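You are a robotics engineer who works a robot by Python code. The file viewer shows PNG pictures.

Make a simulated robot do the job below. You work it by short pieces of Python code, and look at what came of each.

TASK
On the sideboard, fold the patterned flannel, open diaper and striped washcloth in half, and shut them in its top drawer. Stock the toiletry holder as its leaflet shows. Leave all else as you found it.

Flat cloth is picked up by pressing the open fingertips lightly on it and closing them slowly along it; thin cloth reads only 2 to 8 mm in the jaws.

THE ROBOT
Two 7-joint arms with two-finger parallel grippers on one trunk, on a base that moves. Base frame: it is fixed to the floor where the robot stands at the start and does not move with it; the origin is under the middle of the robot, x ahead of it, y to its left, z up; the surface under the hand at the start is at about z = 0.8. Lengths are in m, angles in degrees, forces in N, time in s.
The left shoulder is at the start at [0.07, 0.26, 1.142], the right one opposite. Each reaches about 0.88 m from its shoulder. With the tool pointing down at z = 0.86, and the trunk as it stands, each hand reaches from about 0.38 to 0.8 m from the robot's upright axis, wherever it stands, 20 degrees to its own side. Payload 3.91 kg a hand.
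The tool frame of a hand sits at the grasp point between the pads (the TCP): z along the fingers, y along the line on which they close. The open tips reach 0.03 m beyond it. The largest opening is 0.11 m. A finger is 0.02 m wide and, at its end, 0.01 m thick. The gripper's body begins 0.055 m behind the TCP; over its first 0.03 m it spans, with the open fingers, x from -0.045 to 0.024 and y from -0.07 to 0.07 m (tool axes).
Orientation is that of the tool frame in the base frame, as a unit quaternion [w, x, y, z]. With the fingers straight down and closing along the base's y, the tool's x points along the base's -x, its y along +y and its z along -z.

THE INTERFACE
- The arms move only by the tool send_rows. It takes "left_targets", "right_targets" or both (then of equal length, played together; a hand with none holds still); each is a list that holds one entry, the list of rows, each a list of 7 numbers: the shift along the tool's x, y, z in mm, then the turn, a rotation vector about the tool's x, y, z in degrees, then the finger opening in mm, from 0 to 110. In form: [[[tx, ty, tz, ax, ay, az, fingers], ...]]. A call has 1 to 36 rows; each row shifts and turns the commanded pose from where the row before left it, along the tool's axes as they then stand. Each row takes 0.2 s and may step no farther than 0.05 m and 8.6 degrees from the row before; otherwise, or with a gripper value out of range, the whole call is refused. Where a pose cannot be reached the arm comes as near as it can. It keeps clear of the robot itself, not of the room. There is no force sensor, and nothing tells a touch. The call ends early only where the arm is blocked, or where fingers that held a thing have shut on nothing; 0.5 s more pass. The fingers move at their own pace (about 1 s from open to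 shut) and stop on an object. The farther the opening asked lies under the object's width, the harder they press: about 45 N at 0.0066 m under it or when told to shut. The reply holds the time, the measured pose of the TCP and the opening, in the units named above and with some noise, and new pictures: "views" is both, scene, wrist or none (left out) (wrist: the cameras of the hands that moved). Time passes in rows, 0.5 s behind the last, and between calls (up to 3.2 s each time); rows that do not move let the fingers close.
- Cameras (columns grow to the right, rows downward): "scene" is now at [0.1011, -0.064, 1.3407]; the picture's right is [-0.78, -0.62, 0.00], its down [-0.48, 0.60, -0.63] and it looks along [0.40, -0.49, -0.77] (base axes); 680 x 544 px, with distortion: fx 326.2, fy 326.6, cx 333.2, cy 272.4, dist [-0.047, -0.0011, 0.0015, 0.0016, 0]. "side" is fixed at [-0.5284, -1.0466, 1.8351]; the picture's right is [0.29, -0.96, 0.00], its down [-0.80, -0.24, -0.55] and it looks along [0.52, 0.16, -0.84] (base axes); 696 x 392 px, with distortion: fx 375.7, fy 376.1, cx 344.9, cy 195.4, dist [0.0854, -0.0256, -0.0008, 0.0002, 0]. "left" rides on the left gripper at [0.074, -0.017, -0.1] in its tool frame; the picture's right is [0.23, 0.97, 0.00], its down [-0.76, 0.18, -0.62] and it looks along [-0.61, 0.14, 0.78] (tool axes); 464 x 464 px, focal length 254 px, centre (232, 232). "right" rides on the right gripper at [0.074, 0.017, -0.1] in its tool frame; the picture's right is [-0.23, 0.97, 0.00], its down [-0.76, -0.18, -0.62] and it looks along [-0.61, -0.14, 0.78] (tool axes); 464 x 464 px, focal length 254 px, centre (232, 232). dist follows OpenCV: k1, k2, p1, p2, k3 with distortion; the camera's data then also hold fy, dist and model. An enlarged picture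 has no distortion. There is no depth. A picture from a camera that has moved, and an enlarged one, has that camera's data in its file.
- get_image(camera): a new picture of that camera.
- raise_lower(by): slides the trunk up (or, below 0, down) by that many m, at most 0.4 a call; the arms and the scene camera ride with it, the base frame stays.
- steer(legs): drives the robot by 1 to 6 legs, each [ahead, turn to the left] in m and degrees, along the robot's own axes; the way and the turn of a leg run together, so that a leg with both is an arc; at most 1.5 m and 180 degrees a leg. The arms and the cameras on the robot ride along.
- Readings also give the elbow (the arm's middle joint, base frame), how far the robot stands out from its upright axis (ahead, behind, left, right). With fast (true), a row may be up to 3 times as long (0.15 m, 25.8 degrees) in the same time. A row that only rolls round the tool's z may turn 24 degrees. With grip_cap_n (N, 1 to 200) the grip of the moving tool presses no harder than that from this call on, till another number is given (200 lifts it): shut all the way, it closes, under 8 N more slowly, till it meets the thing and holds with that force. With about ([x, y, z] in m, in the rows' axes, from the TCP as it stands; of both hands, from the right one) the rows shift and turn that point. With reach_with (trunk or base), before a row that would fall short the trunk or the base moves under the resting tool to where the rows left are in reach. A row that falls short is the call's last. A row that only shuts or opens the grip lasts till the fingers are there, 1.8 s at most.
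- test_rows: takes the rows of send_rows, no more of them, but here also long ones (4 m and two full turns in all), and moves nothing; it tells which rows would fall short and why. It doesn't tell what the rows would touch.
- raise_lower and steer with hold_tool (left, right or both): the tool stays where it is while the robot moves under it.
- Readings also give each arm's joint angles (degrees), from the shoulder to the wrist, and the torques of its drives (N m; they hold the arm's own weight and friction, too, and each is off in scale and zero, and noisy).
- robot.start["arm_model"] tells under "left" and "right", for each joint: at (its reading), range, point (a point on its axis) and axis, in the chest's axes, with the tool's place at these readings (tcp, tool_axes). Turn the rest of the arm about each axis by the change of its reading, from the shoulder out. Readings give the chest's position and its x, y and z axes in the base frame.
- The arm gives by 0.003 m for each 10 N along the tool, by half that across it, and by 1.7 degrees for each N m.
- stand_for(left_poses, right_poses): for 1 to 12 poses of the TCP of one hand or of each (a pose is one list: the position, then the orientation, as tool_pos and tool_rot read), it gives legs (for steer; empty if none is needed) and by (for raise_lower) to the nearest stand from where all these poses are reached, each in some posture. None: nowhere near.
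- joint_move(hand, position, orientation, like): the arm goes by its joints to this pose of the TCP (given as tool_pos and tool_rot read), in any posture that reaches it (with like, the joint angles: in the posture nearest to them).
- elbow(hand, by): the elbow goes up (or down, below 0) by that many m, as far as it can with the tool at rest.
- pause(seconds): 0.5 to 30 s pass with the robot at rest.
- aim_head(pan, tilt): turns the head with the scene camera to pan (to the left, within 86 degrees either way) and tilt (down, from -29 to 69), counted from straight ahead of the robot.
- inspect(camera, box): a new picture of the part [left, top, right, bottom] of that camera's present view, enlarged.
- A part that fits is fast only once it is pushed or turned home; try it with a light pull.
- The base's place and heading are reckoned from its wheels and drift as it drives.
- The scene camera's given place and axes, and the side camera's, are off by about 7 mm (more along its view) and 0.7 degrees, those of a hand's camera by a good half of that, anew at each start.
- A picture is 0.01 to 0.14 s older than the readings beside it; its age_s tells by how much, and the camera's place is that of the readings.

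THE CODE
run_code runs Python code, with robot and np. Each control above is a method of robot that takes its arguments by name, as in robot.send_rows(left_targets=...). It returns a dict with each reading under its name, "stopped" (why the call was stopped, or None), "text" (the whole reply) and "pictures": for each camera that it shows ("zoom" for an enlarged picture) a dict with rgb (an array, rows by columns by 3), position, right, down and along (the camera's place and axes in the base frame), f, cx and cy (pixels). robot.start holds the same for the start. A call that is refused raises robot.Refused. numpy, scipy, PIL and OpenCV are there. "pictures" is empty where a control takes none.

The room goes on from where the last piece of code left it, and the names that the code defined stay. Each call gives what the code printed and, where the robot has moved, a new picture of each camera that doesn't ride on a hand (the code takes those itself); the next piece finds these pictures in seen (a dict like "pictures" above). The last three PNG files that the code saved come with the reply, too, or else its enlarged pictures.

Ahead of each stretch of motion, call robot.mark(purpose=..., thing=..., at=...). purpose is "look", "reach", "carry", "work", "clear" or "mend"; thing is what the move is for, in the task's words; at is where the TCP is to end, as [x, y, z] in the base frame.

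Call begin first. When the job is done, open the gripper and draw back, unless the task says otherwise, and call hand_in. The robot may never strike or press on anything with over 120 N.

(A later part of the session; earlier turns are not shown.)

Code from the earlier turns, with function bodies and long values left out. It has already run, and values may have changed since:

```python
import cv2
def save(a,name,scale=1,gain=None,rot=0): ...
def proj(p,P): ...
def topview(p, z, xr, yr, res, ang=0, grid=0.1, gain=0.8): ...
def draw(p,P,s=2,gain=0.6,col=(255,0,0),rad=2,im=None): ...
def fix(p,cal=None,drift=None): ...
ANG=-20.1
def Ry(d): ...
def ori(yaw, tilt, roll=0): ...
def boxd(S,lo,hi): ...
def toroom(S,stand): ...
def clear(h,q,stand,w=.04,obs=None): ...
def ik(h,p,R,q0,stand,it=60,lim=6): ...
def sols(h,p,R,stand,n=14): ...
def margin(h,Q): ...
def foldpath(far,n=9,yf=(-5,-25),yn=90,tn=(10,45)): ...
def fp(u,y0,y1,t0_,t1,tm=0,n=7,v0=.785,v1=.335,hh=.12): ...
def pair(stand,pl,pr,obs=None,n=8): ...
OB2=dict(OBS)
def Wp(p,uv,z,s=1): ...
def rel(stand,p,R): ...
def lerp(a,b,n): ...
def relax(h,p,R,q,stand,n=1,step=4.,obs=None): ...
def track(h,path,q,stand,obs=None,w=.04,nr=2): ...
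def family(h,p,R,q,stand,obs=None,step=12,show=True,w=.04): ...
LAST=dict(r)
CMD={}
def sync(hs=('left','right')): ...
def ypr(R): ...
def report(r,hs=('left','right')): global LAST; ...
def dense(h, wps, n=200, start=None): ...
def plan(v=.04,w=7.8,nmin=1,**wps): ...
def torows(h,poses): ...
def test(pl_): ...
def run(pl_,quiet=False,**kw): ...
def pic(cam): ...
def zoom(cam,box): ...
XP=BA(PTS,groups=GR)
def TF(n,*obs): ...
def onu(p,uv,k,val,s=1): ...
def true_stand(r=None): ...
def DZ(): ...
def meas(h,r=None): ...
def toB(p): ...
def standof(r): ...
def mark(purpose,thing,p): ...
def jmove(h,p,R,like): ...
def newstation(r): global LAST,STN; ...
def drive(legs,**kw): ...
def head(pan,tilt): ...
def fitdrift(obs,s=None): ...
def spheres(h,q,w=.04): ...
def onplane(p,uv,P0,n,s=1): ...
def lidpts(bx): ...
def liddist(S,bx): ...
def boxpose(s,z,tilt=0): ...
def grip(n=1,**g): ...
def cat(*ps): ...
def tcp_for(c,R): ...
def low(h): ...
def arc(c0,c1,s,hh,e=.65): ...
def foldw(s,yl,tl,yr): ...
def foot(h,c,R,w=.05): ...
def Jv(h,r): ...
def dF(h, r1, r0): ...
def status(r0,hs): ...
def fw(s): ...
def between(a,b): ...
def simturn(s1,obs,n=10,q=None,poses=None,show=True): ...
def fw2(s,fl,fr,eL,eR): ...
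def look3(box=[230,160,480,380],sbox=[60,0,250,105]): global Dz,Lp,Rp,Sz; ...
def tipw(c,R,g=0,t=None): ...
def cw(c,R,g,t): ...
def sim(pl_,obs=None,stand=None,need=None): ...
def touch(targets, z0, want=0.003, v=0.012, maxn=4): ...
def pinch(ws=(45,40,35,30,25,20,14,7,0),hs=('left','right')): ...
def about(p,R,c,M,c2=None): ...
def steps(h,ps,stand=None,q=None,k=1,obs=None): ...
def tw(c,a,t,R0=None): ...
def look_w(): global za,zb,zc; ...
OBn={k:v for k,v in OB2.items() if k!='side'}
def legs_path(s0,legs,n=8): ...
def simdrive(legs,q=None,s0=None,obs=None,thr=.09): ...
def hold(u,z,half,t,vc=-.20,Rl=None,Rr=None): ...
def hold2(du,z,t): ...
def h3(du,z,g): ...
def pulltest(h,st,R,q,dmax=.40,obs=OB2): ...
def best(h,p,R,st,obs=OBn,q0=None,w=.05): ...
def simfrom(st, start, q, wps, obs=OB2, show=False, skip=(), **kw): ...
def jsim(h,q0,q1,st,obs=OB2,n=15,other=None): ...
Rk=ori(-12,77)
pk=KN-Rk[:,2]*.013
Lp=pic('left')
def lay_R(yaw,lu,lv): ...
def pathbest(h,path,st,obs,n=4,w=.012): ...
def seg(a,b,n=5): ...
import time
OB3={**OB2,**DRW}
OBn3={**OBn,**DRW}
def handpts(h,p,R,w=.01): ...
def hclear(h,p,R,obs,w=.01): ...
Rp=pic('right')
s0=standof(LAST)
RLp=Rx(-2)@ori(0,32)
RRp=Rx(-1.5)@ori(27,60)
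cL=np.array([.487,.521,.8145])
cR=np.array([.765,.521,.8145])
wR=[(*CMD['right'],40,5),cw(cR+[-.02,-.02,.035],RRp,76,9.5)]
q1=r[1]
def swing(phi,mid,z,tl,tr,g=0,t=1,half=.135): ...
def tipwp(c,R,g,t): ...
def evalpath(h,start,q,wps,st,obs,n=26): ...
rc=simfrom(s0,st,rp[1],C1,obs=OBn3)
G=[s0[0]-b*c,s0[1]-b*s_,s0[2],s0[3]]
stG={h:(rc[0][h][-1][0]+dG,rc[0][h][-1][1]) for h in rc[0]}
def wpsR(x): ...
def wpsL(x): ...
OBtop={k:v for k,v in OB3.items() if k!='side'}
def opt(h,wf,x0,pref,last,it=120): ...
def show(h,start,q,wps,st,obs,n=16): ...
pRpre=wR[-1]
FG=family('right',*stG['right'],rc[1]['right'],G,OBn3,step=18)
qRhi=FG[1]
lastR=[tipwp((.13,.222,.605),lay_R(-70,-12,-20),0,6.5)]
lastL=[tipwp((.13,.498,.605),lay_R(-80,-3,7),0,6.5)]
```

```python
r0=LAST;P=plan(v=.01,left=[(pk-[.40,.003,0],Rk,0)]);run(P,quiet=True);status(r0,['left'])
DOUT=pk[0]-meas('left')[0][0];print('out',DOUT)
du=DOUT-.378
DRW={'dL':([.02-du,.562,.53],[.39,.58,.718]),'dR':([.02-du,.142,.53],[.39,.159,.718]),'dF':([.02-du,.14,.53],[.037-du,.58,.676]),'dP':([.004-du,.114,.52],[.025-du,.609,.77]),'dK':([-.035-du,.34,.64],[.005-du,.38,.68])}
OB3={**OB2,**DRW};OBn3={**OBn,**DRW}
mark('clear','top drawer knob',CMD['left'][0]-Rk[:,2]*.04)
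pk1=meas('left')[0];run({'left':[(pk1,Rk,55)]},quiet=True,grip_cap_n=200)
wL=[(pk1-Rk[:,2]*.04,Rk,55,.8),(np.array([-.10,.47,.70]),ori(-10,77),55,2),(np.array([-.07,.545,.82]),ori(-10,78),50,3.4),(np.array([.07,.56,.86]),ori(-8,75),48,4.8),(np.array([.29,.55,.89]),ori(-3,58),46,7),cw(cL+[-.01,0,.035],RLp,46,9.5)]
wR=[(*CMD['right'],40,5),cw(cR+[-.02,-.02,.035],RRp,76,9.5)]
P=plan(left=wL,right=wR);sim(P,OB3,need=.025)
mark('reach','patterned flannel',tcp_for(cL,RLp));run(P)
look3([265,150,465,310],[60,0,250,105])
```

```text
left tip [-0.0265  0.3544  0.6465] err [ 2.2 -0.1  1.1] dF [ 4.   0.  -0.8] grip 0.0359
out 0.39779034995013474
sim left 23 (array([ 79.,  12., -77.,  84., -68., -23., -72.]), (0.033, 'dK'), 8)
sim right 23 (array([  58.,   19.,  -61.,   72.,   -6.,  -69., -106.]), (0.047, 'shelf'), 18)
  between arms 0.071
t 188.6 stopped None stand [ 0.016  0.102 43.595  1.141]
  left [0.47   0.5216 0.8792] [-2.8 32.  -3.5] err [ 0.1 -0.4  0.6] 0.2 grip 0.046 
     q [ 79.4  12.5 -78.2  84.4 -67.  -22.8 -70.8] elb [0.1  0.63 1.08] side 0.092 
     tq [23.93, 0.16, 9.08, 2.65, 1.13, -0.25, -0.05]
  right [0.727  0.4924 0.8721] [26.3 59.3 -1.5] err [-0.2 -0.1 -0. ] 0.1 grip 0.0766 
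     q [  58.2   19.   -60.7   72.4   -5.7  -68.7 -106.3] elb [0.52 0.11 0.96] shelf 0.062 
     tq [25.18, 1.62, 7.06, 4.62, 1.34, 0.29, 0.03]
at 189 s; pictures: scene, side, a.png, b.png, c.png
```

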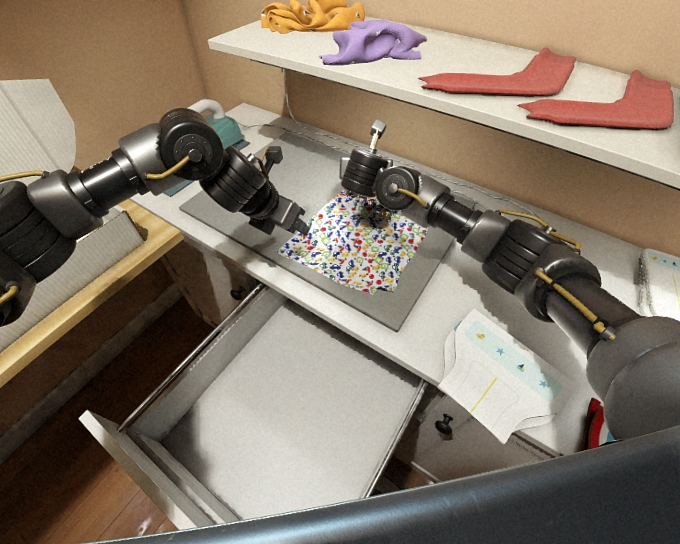

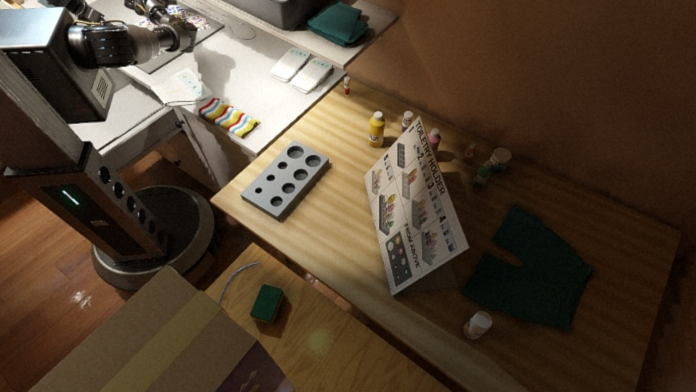

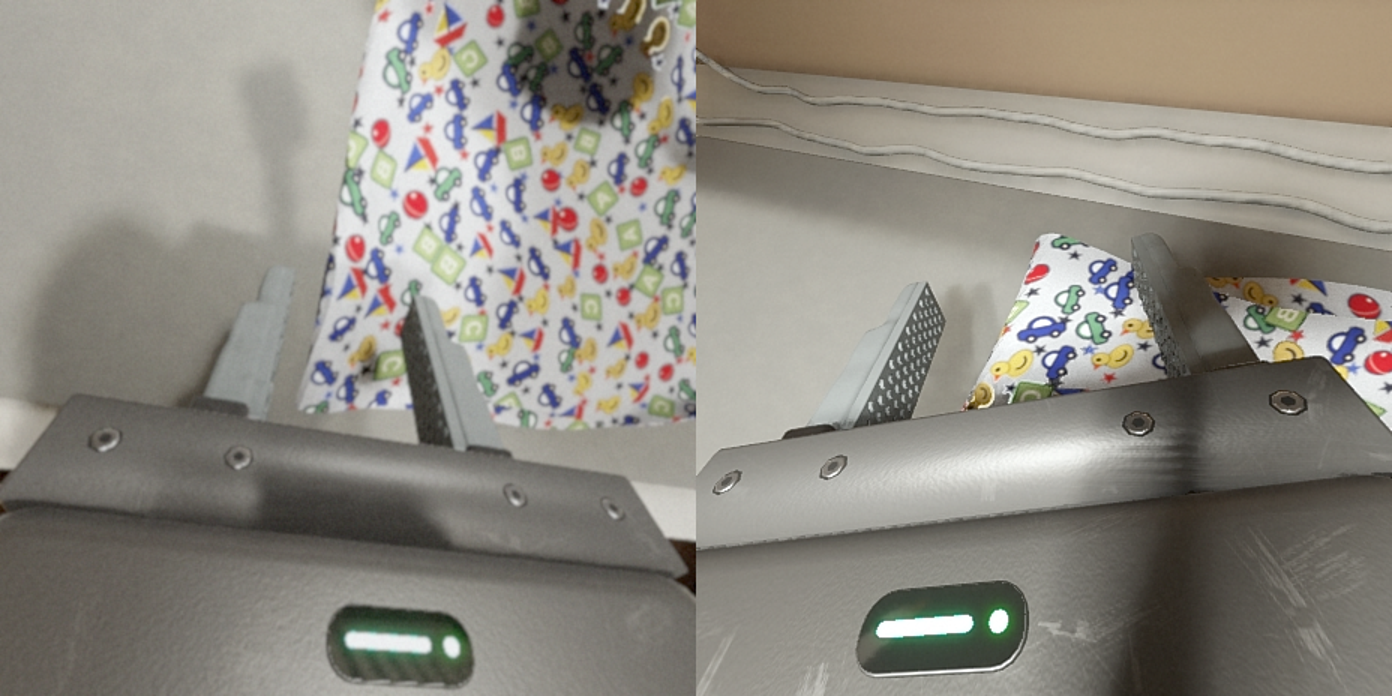

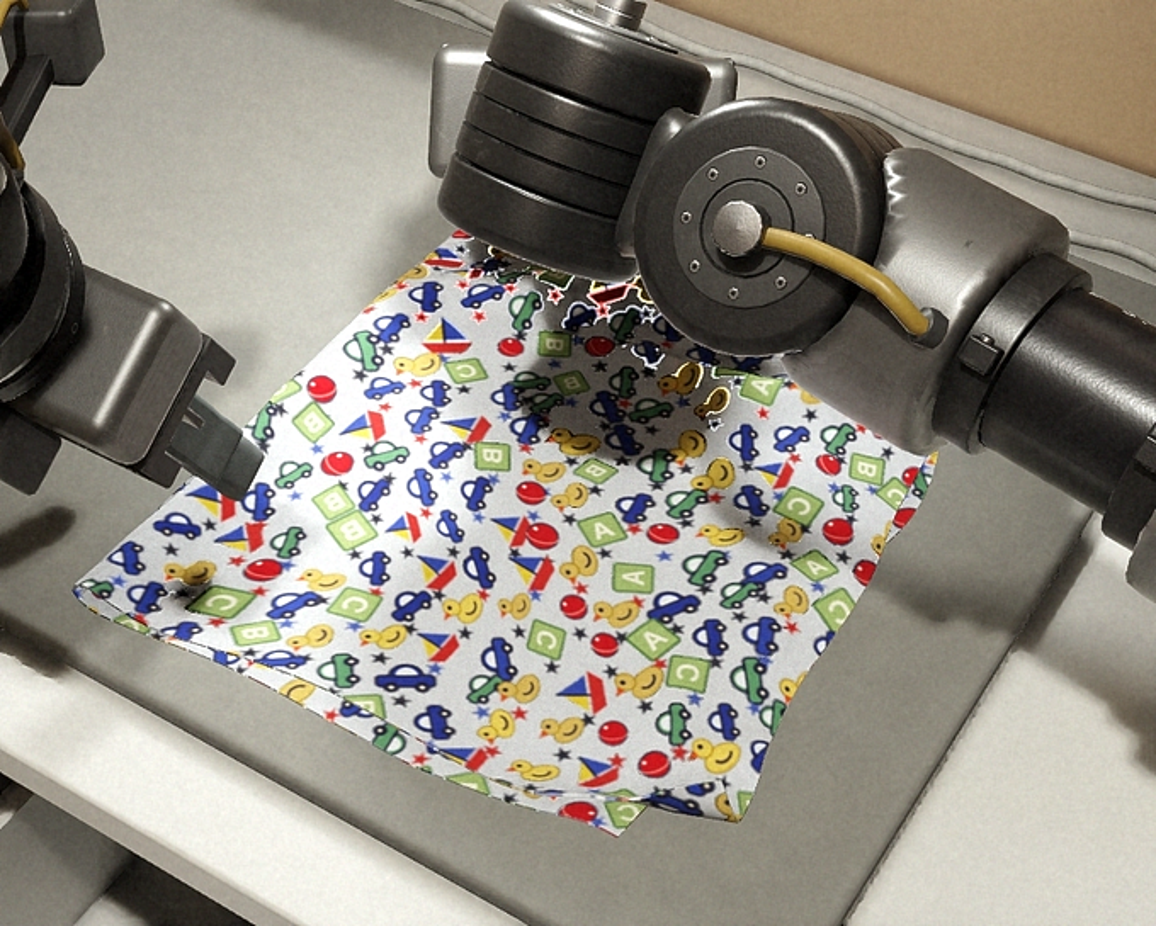

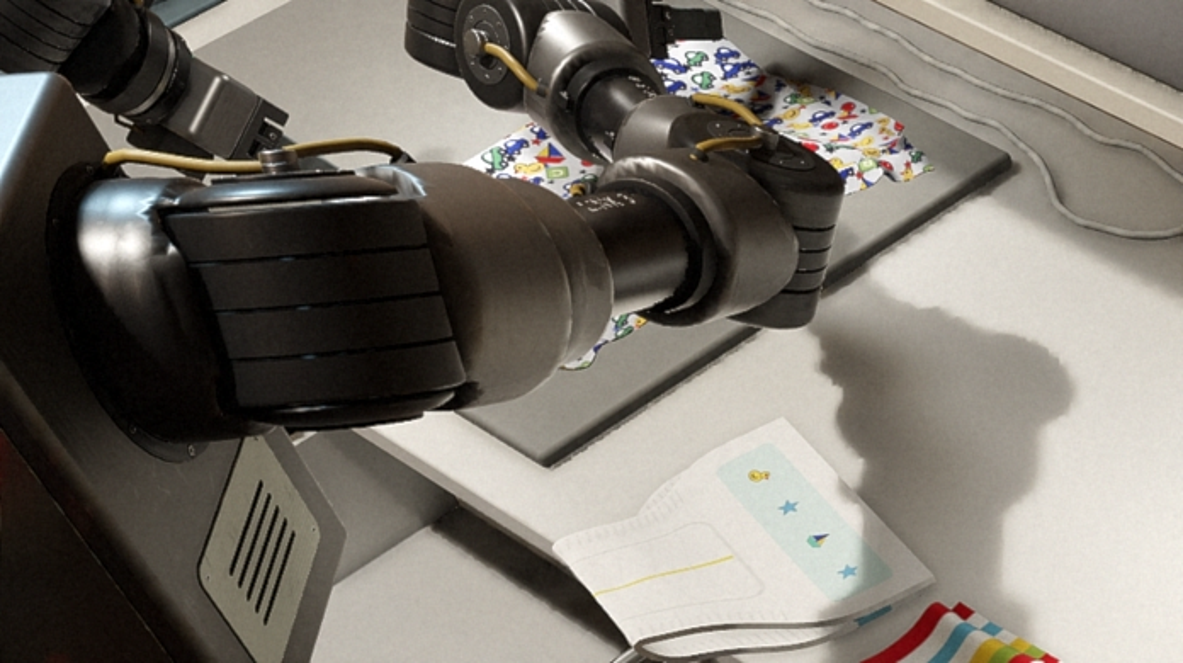

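```python
def marktv(p,z,ur,vr,res,pts,gain=.8):
    tv=np.ascontiguousarray(topview(fix(p),z,ur,vr,res,ANG,0.02,gain))
    for q in pts:cv2.circle(tv,(int((vr[1]-q[1])/res),int((ur[1]-q[0])/res)),4,(255,0,0),-1)
    return tv
def tips(c,R,w):return [np.array(c)+R[:,1]*s*x for s in(-1,1) for x in(w/2,w/2+.01)]
a=marktv(Lp,.815,(.41,.57),(.45,.6),.00025,tips(cL,RLp,.046));b_=marktv(Rp,.815,(.69,.85),(.45,.6),.00025,tips(cR,RRp,.076))
save(np.hstack([a[:640,:600],b_[:640,:600]]),'a.png')
```

```text
at 189 s; pictures: a.png
```

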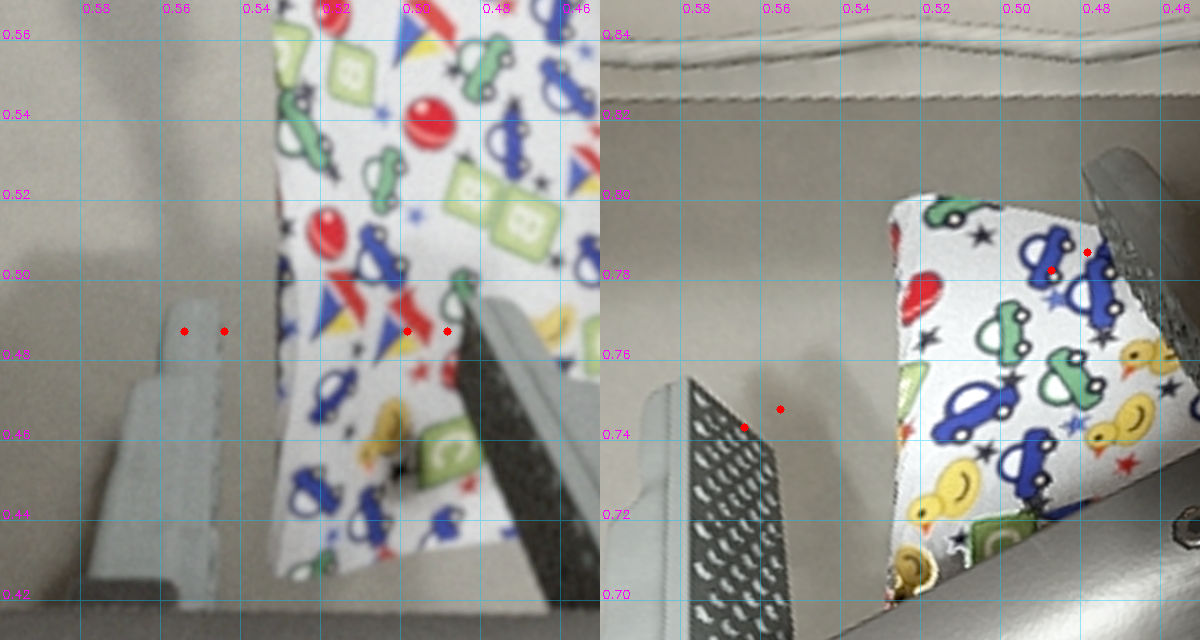

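```python
cL=np.array([.482,.520,.8145]);cR=np.array([.749,.516,.8145])
run(plan(v=.02,left=[cw(cL+[0,0,.006],RLp,46,1)],right=[cw(cR+[0,0,.006],RRp,74,1)]),quiet=True)
zc=touch({'left':(cL[:2],RLp,46),'right':(cR[:2],RRp,74)},.8115);print(zc)
wl=[42,38,34,30,26,22,18,14,9,4,0];wr=[67,60,53,46,39,32,25,18,11,5,0]
r0=LAST
print(CMD['left'][0],CMD['right'][0])
save(np.hstack([pic('left')['rgb'],pic('right')['rgb']]),'a.png',1.5,.8)
```

```text
left tip [0.482  0.5199 0.8142] err [-0.1 -0.2  2.7] dF [-0.4  1.   4.6] grip 0.0458
  right tip [0.7477 0.5164 0.8135] err [-1.3  0.3  2. ] dF [-0.8 -1.   3.9] grip 0.0737
{'left': np.float64(0.8141671459408499), 'right': np.float64(0.8134795693937034)}
[0.4749 0.521  0.8406] [0.7312 0.5075 0.8341]
at 191 s; pictures: scene, side, a.png
```

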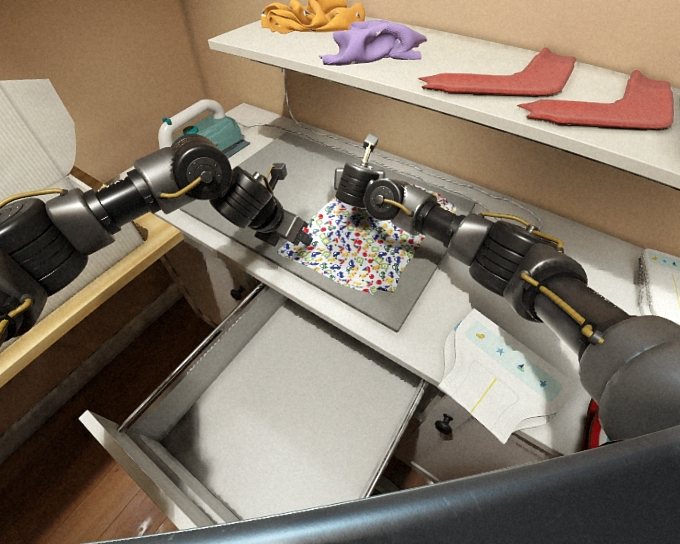

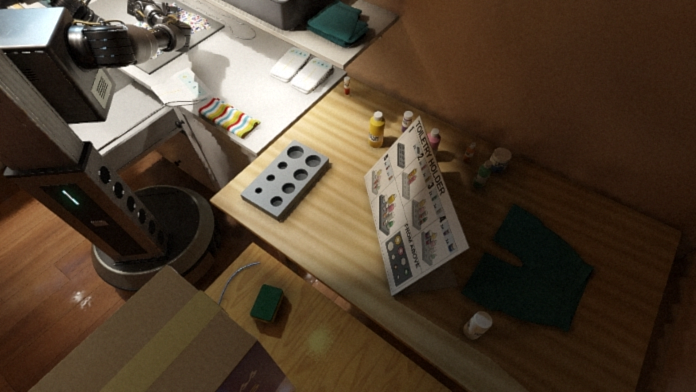

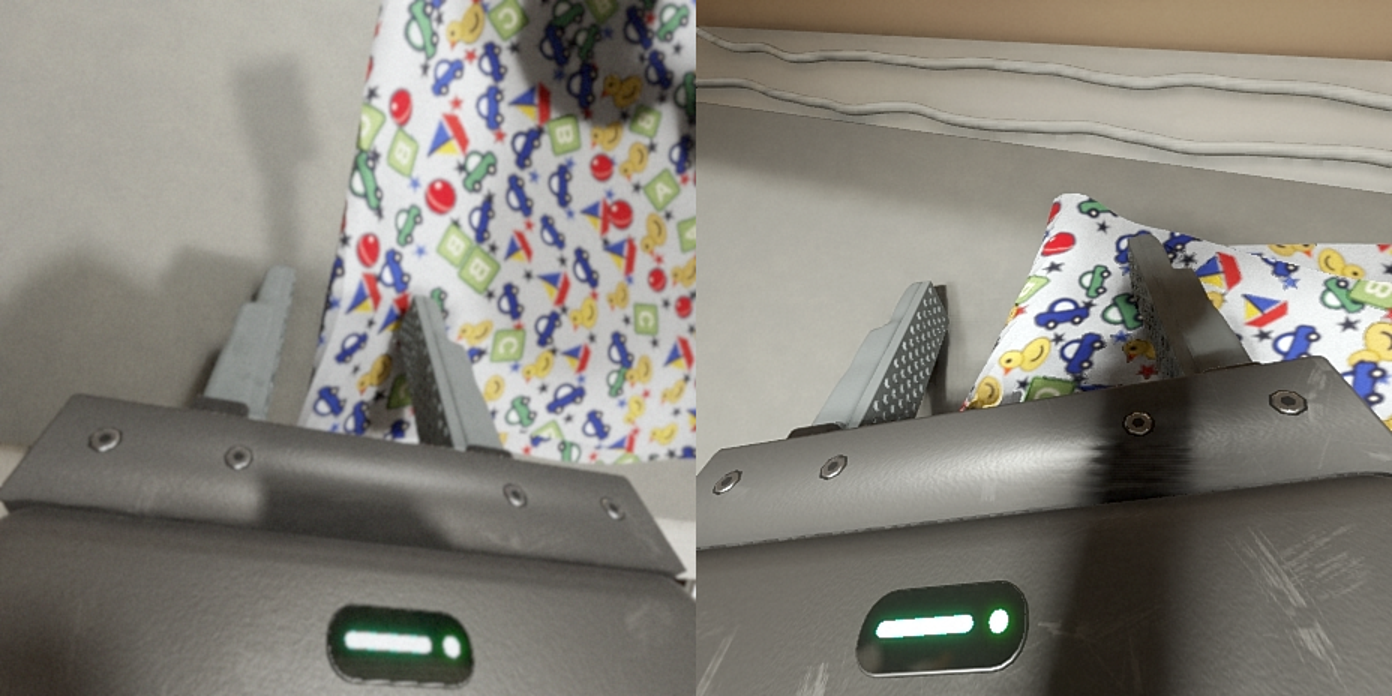

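```python
r0=LAST
run({h:[(CMD[h][0]+[0,0,-2e-5*(i%2)],CMD[h][1],w) for i,w in enumerate(ws)] for h,ws in(('left',wl),('right',wr))},quiet=True);status(r0,['left','right'])
look3([265,150,465,310],[60,0,250,105])
```

```text
left tip [0.4823 0.5196 0.8149] err [ 0.2 -0.5  3.4] dF [ 0.6 -1.8  1.5] grip 0.0021
  right tip [0.7472 0.5164 0.8145] err [-2.   0.4  2.9] dF [0.1 0.6 0.8] grip 0.0021
at 206 s; pictures: scene, side, a.png, b.png, c.png
```

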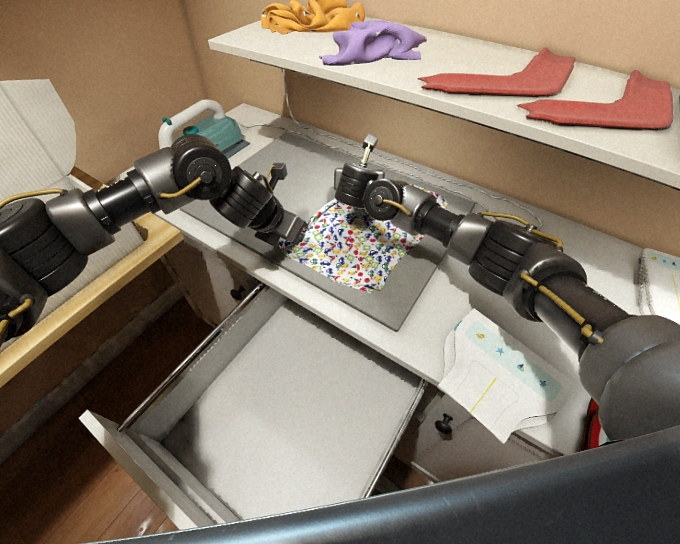

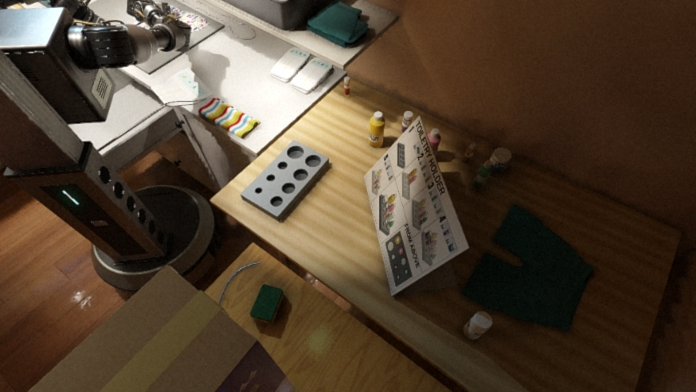

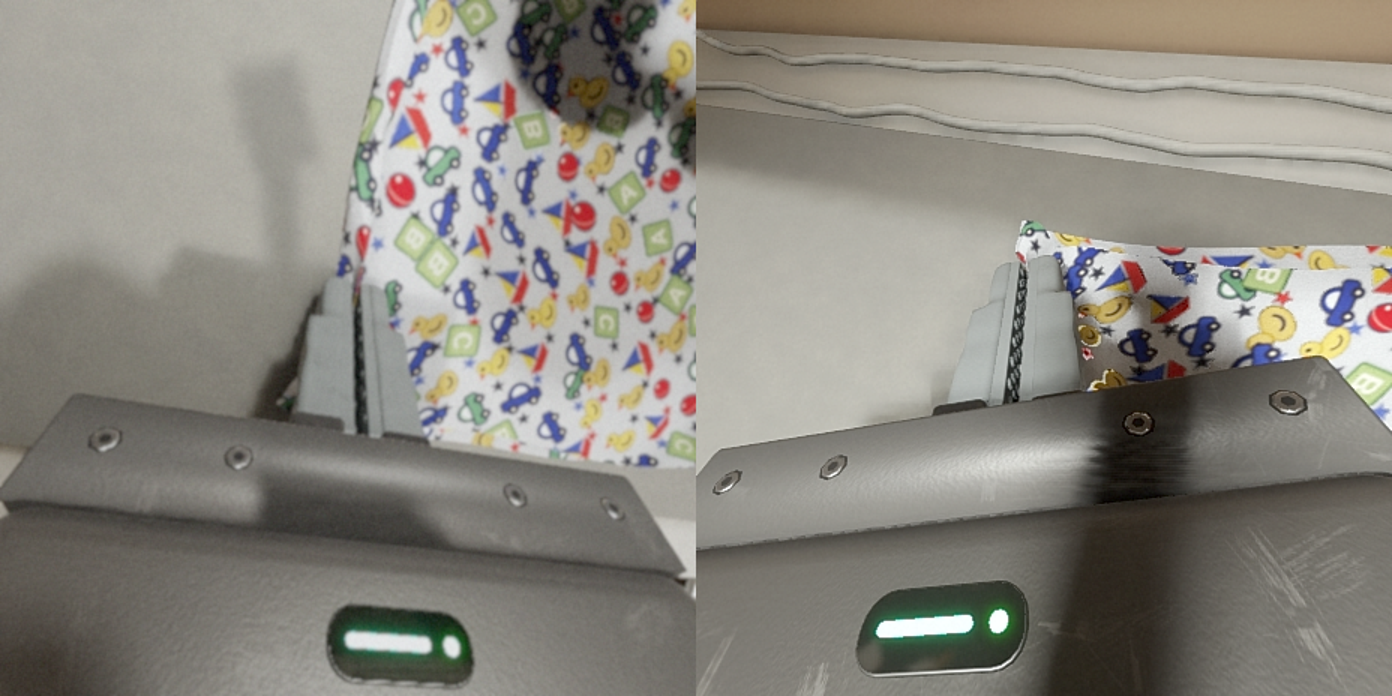

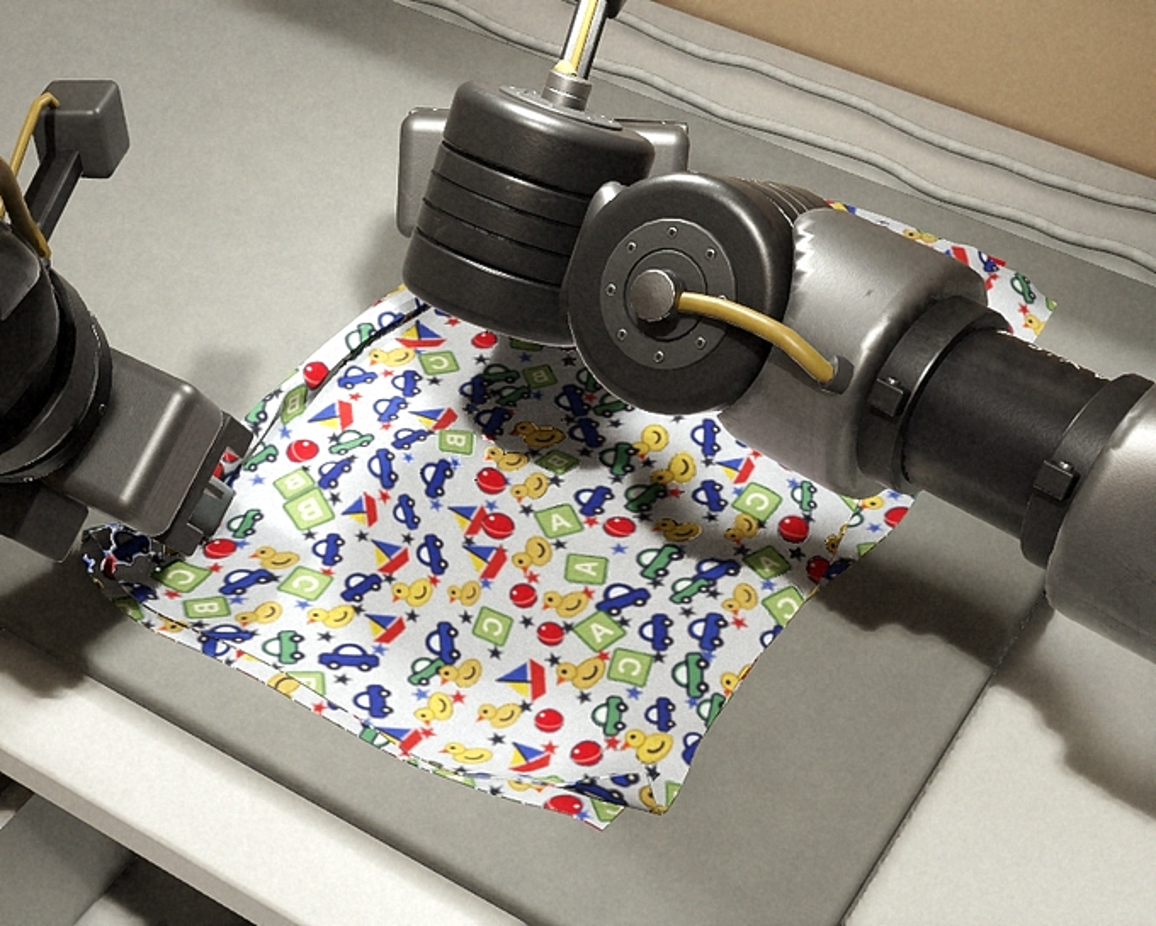

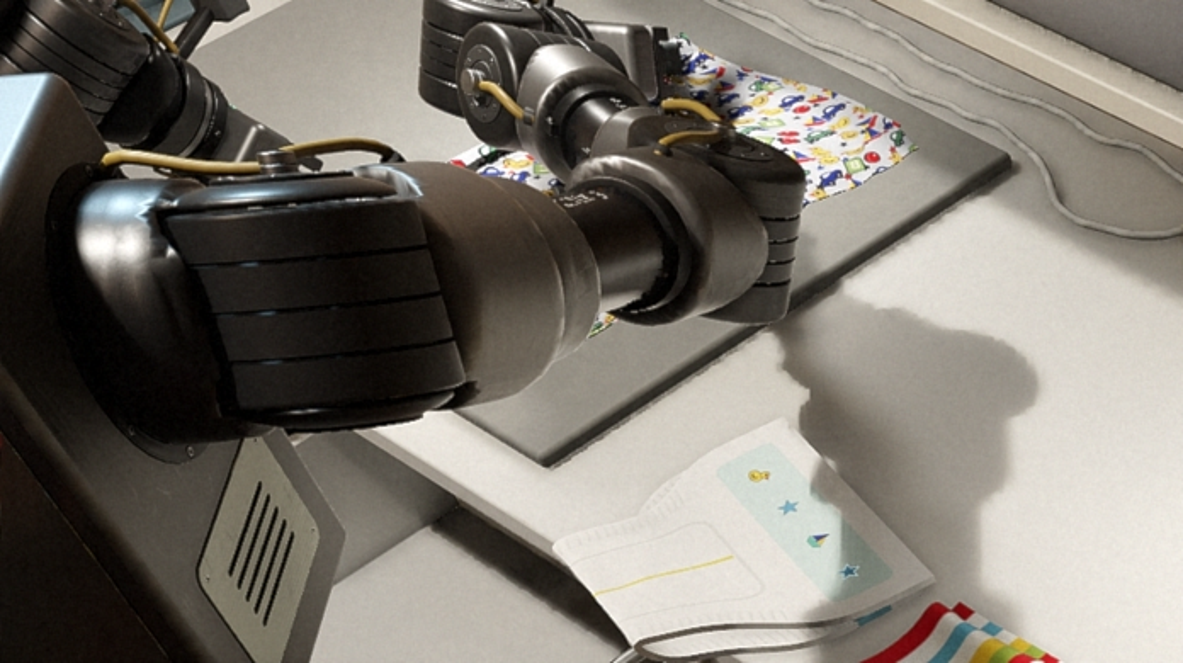

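```python
mark('carry','patterned flannel',[.13,.489,.62])
P=plan(v=.025,left=[tipwp((.457,.475,.895),ori(-6,38),0,1)],right=[tipwp((.715,.443,.895),ori(24,66),0,1)]);T_=sim(P,OBn3,need=.03)
run(P);look3([265,150,465,310],[60,0,250,105])
simdrive([[-.19,0]],obs=OB3)
```

```text
sim left 6 (array([ 80.,  15., -77., 100., -67., -27., -66.]), (0.081, 'sidelow'), 17)
sim right 6 (array([  60.,   29.,  -73.,   92.,    6.,  -80., -102.]), (0.043, 'shelf'), 35)
  between arms 0.06
t 207.4 stopped None stand [ 0.016  0.102 43.595  1.141]
  left [0.4438 0.4772 0.9132] [-6.1 38.1 -0.1] err [0.2 0.8 0.9] 0.1 grip 0.0021 
     q [ 79.7  15.6 -76.5 100.4 -67.6 -27.1 -65.9] elb [0.08 0.64 1.08] side 0.125 
     tq [23.62, -0.59, 9.1, 1.41, 0.84, -0.13, -0.06]
  right [0.6958 0.435  0.904 ] [24.1 65.6 -0.1] err [-0.8  0.2  0.1] 0.5 grip 0.0021 
     q [  59.9   29.2  -72.4   92.7    4.   -80.5 -101.6] elb [0.56 0.05 0.98] shelf 0.043 
     tq [23.94, 2.08, 8.24, 2.98, 1.25, 0.08, 0.07]
end [-0.122 -0.029 43.595  1.141] {('right', 'shelf'): 0.043, ('right', 'planter'): 0.062, ('right', 'heap'): 0.048}
at 208 s; pictures: scene, side, a.png, b.png, c.png
```

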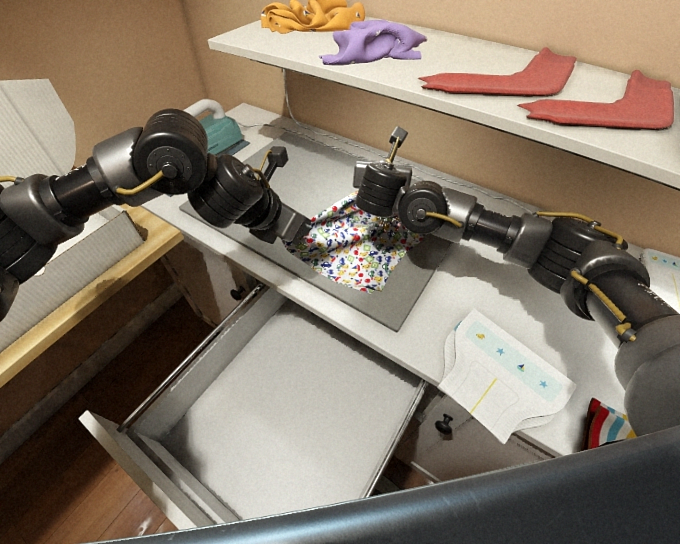

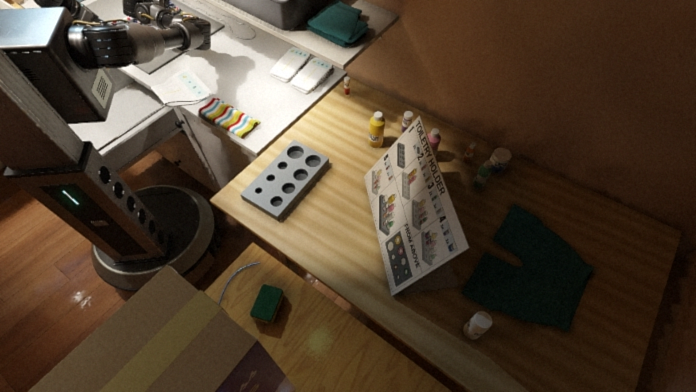

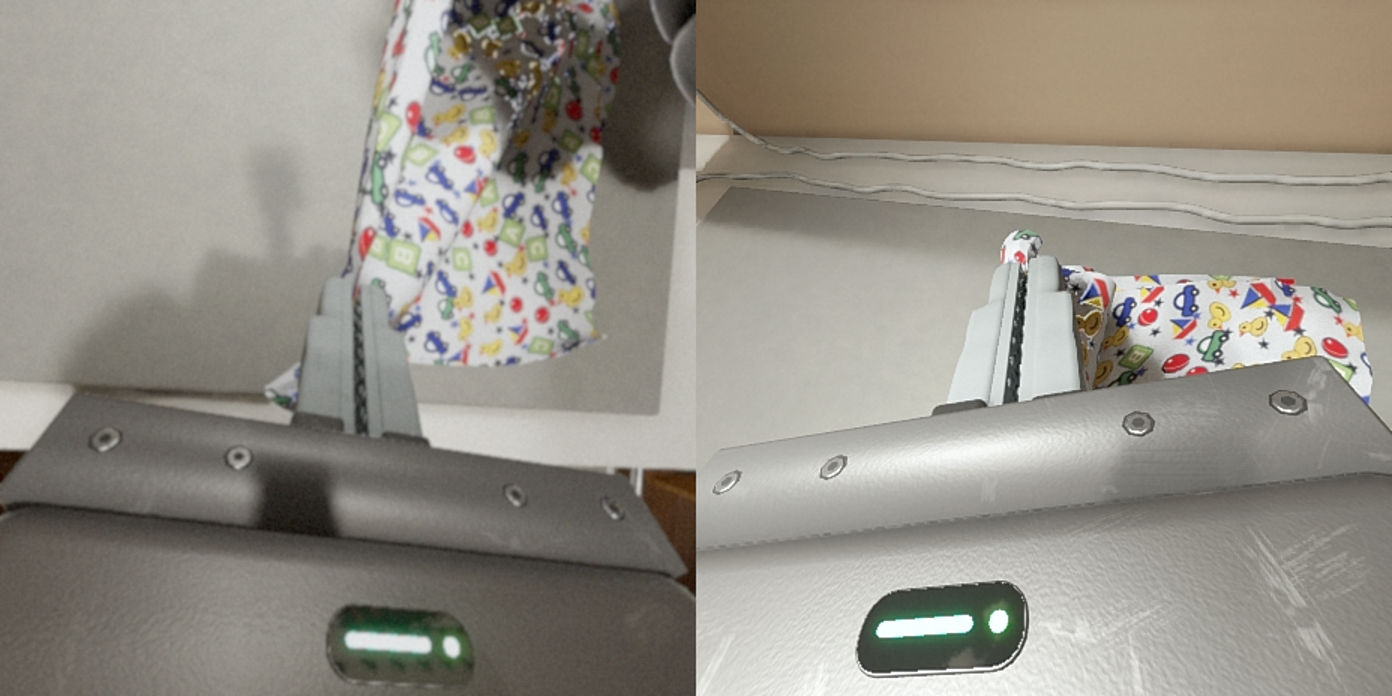

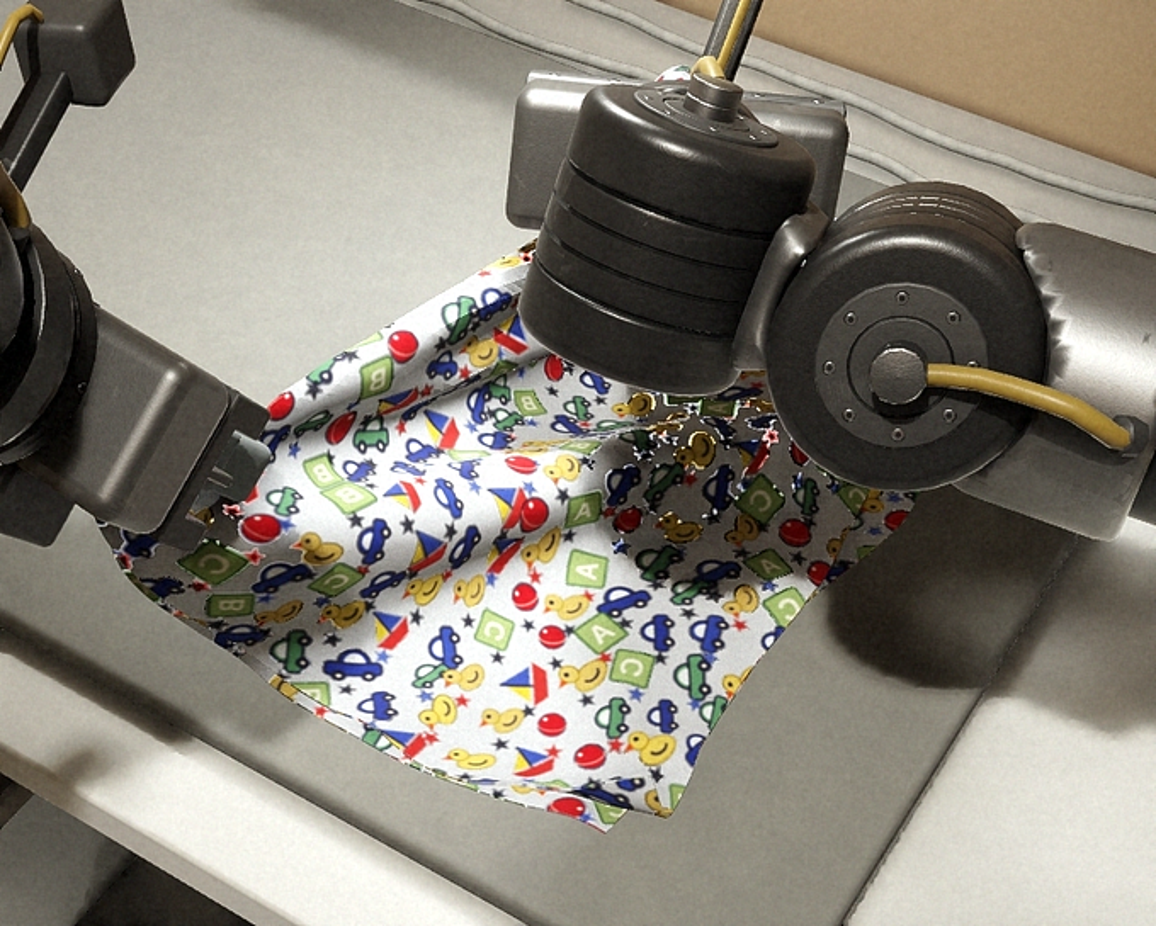

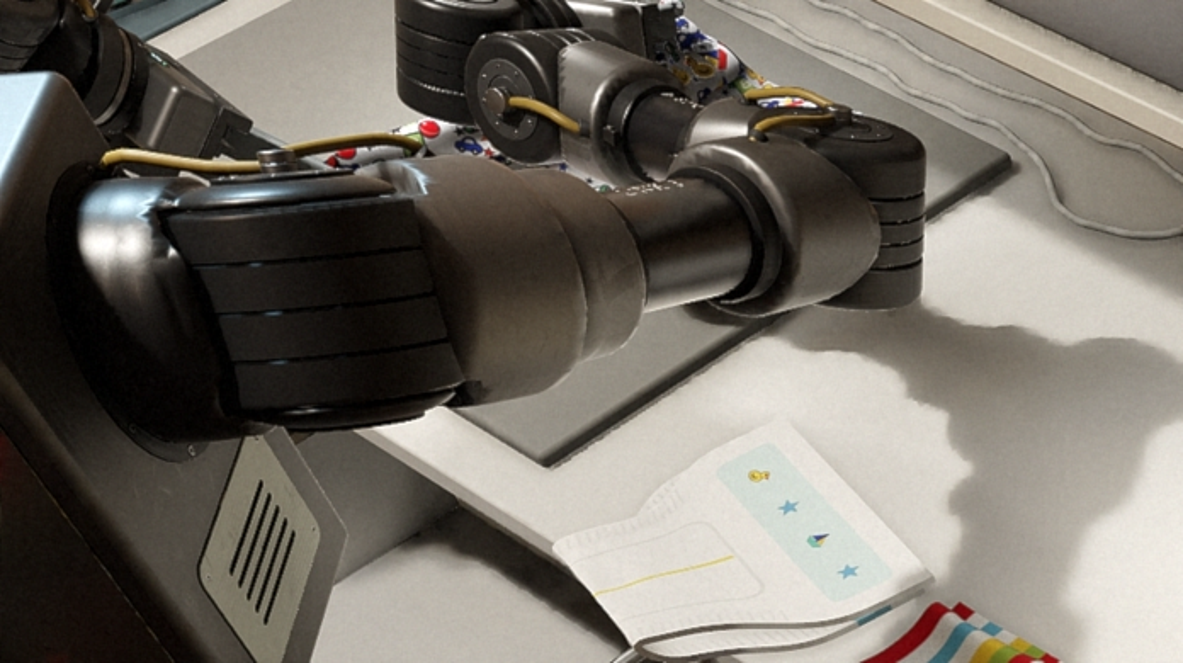

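```python
S=drive([[-.19,0]])
Z1=zoom('scene',[200,170,450,370]);Z2=zoom('scene',[110,20,360,220])
names=['kL','kR','matNR','matNL','sbFL','ironpad']
save(draw(fix(Z1),[XP[n] for n in names],1.6,0.7,(255,0,0),3),'a.png');save(draw(fix(Z2),[XP[n] for n in names],1.6,0.9,(255,0,0),3),'b.png')
Lp=pic('left');Rp=pic('right');save(np.hstack([Lp['rgb'],Rp['rgb']]),'c.png',1.5,.8)
for Z in(Z1,Z2):print({n:(proj(fix(Z),XP[n])[0]*1.6).round() for n in names})
```

```text
t 209.9 stopped None stand [-0.123 -0.031 43.495  1.141]
  left [0.3057 0.3424 0.9124] [-6.4 38.  -0.2] err [0. 0. 0.] 0.0 grip 0.0021 
     q [ 79.7  15.6 -76.6 100.4 -67.6 -27.1 -65.9] elb [-0.06  0.5   1.08] side 0.149 
     tq [23.11, -0.31, 9.01, 1.79, 1.03, -0.08, -0.03]
  right [0.5572 0.3005 0.9031] [23.9 66.  -0. ] err [0. 0. 0.] 0.0 grip 0.0021 
     q [  60.4   29.3  -73.6   92.7    4.6  -80.4 -101.1] elb [ 0.42 -0.08  0.98] side 0.091 
     tq [24.12, 2.93, 8.15, 3.02, 1.31, 0.06, 0.08]
{'kL': array([165., 305.]), 'kR': array([929., 730.]), 'matNR': array([746., 361.]), 'matNL': array([-59., -30.]), 'sbFL': array([ 186., -393.]), 'ironpad': array([-92., -67.])}
{'kL': array([580., 950.]), 'kR': array([1293., 1346.]), 'matNR': array([1122., 1002.]), 'matNL': array([371., 636.]), 'sbFL': array([599., 299.]), 'ironpad': array([340., 603.])}
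at 210 s; pictures: scene, side, a.png, b.png, c.png
```

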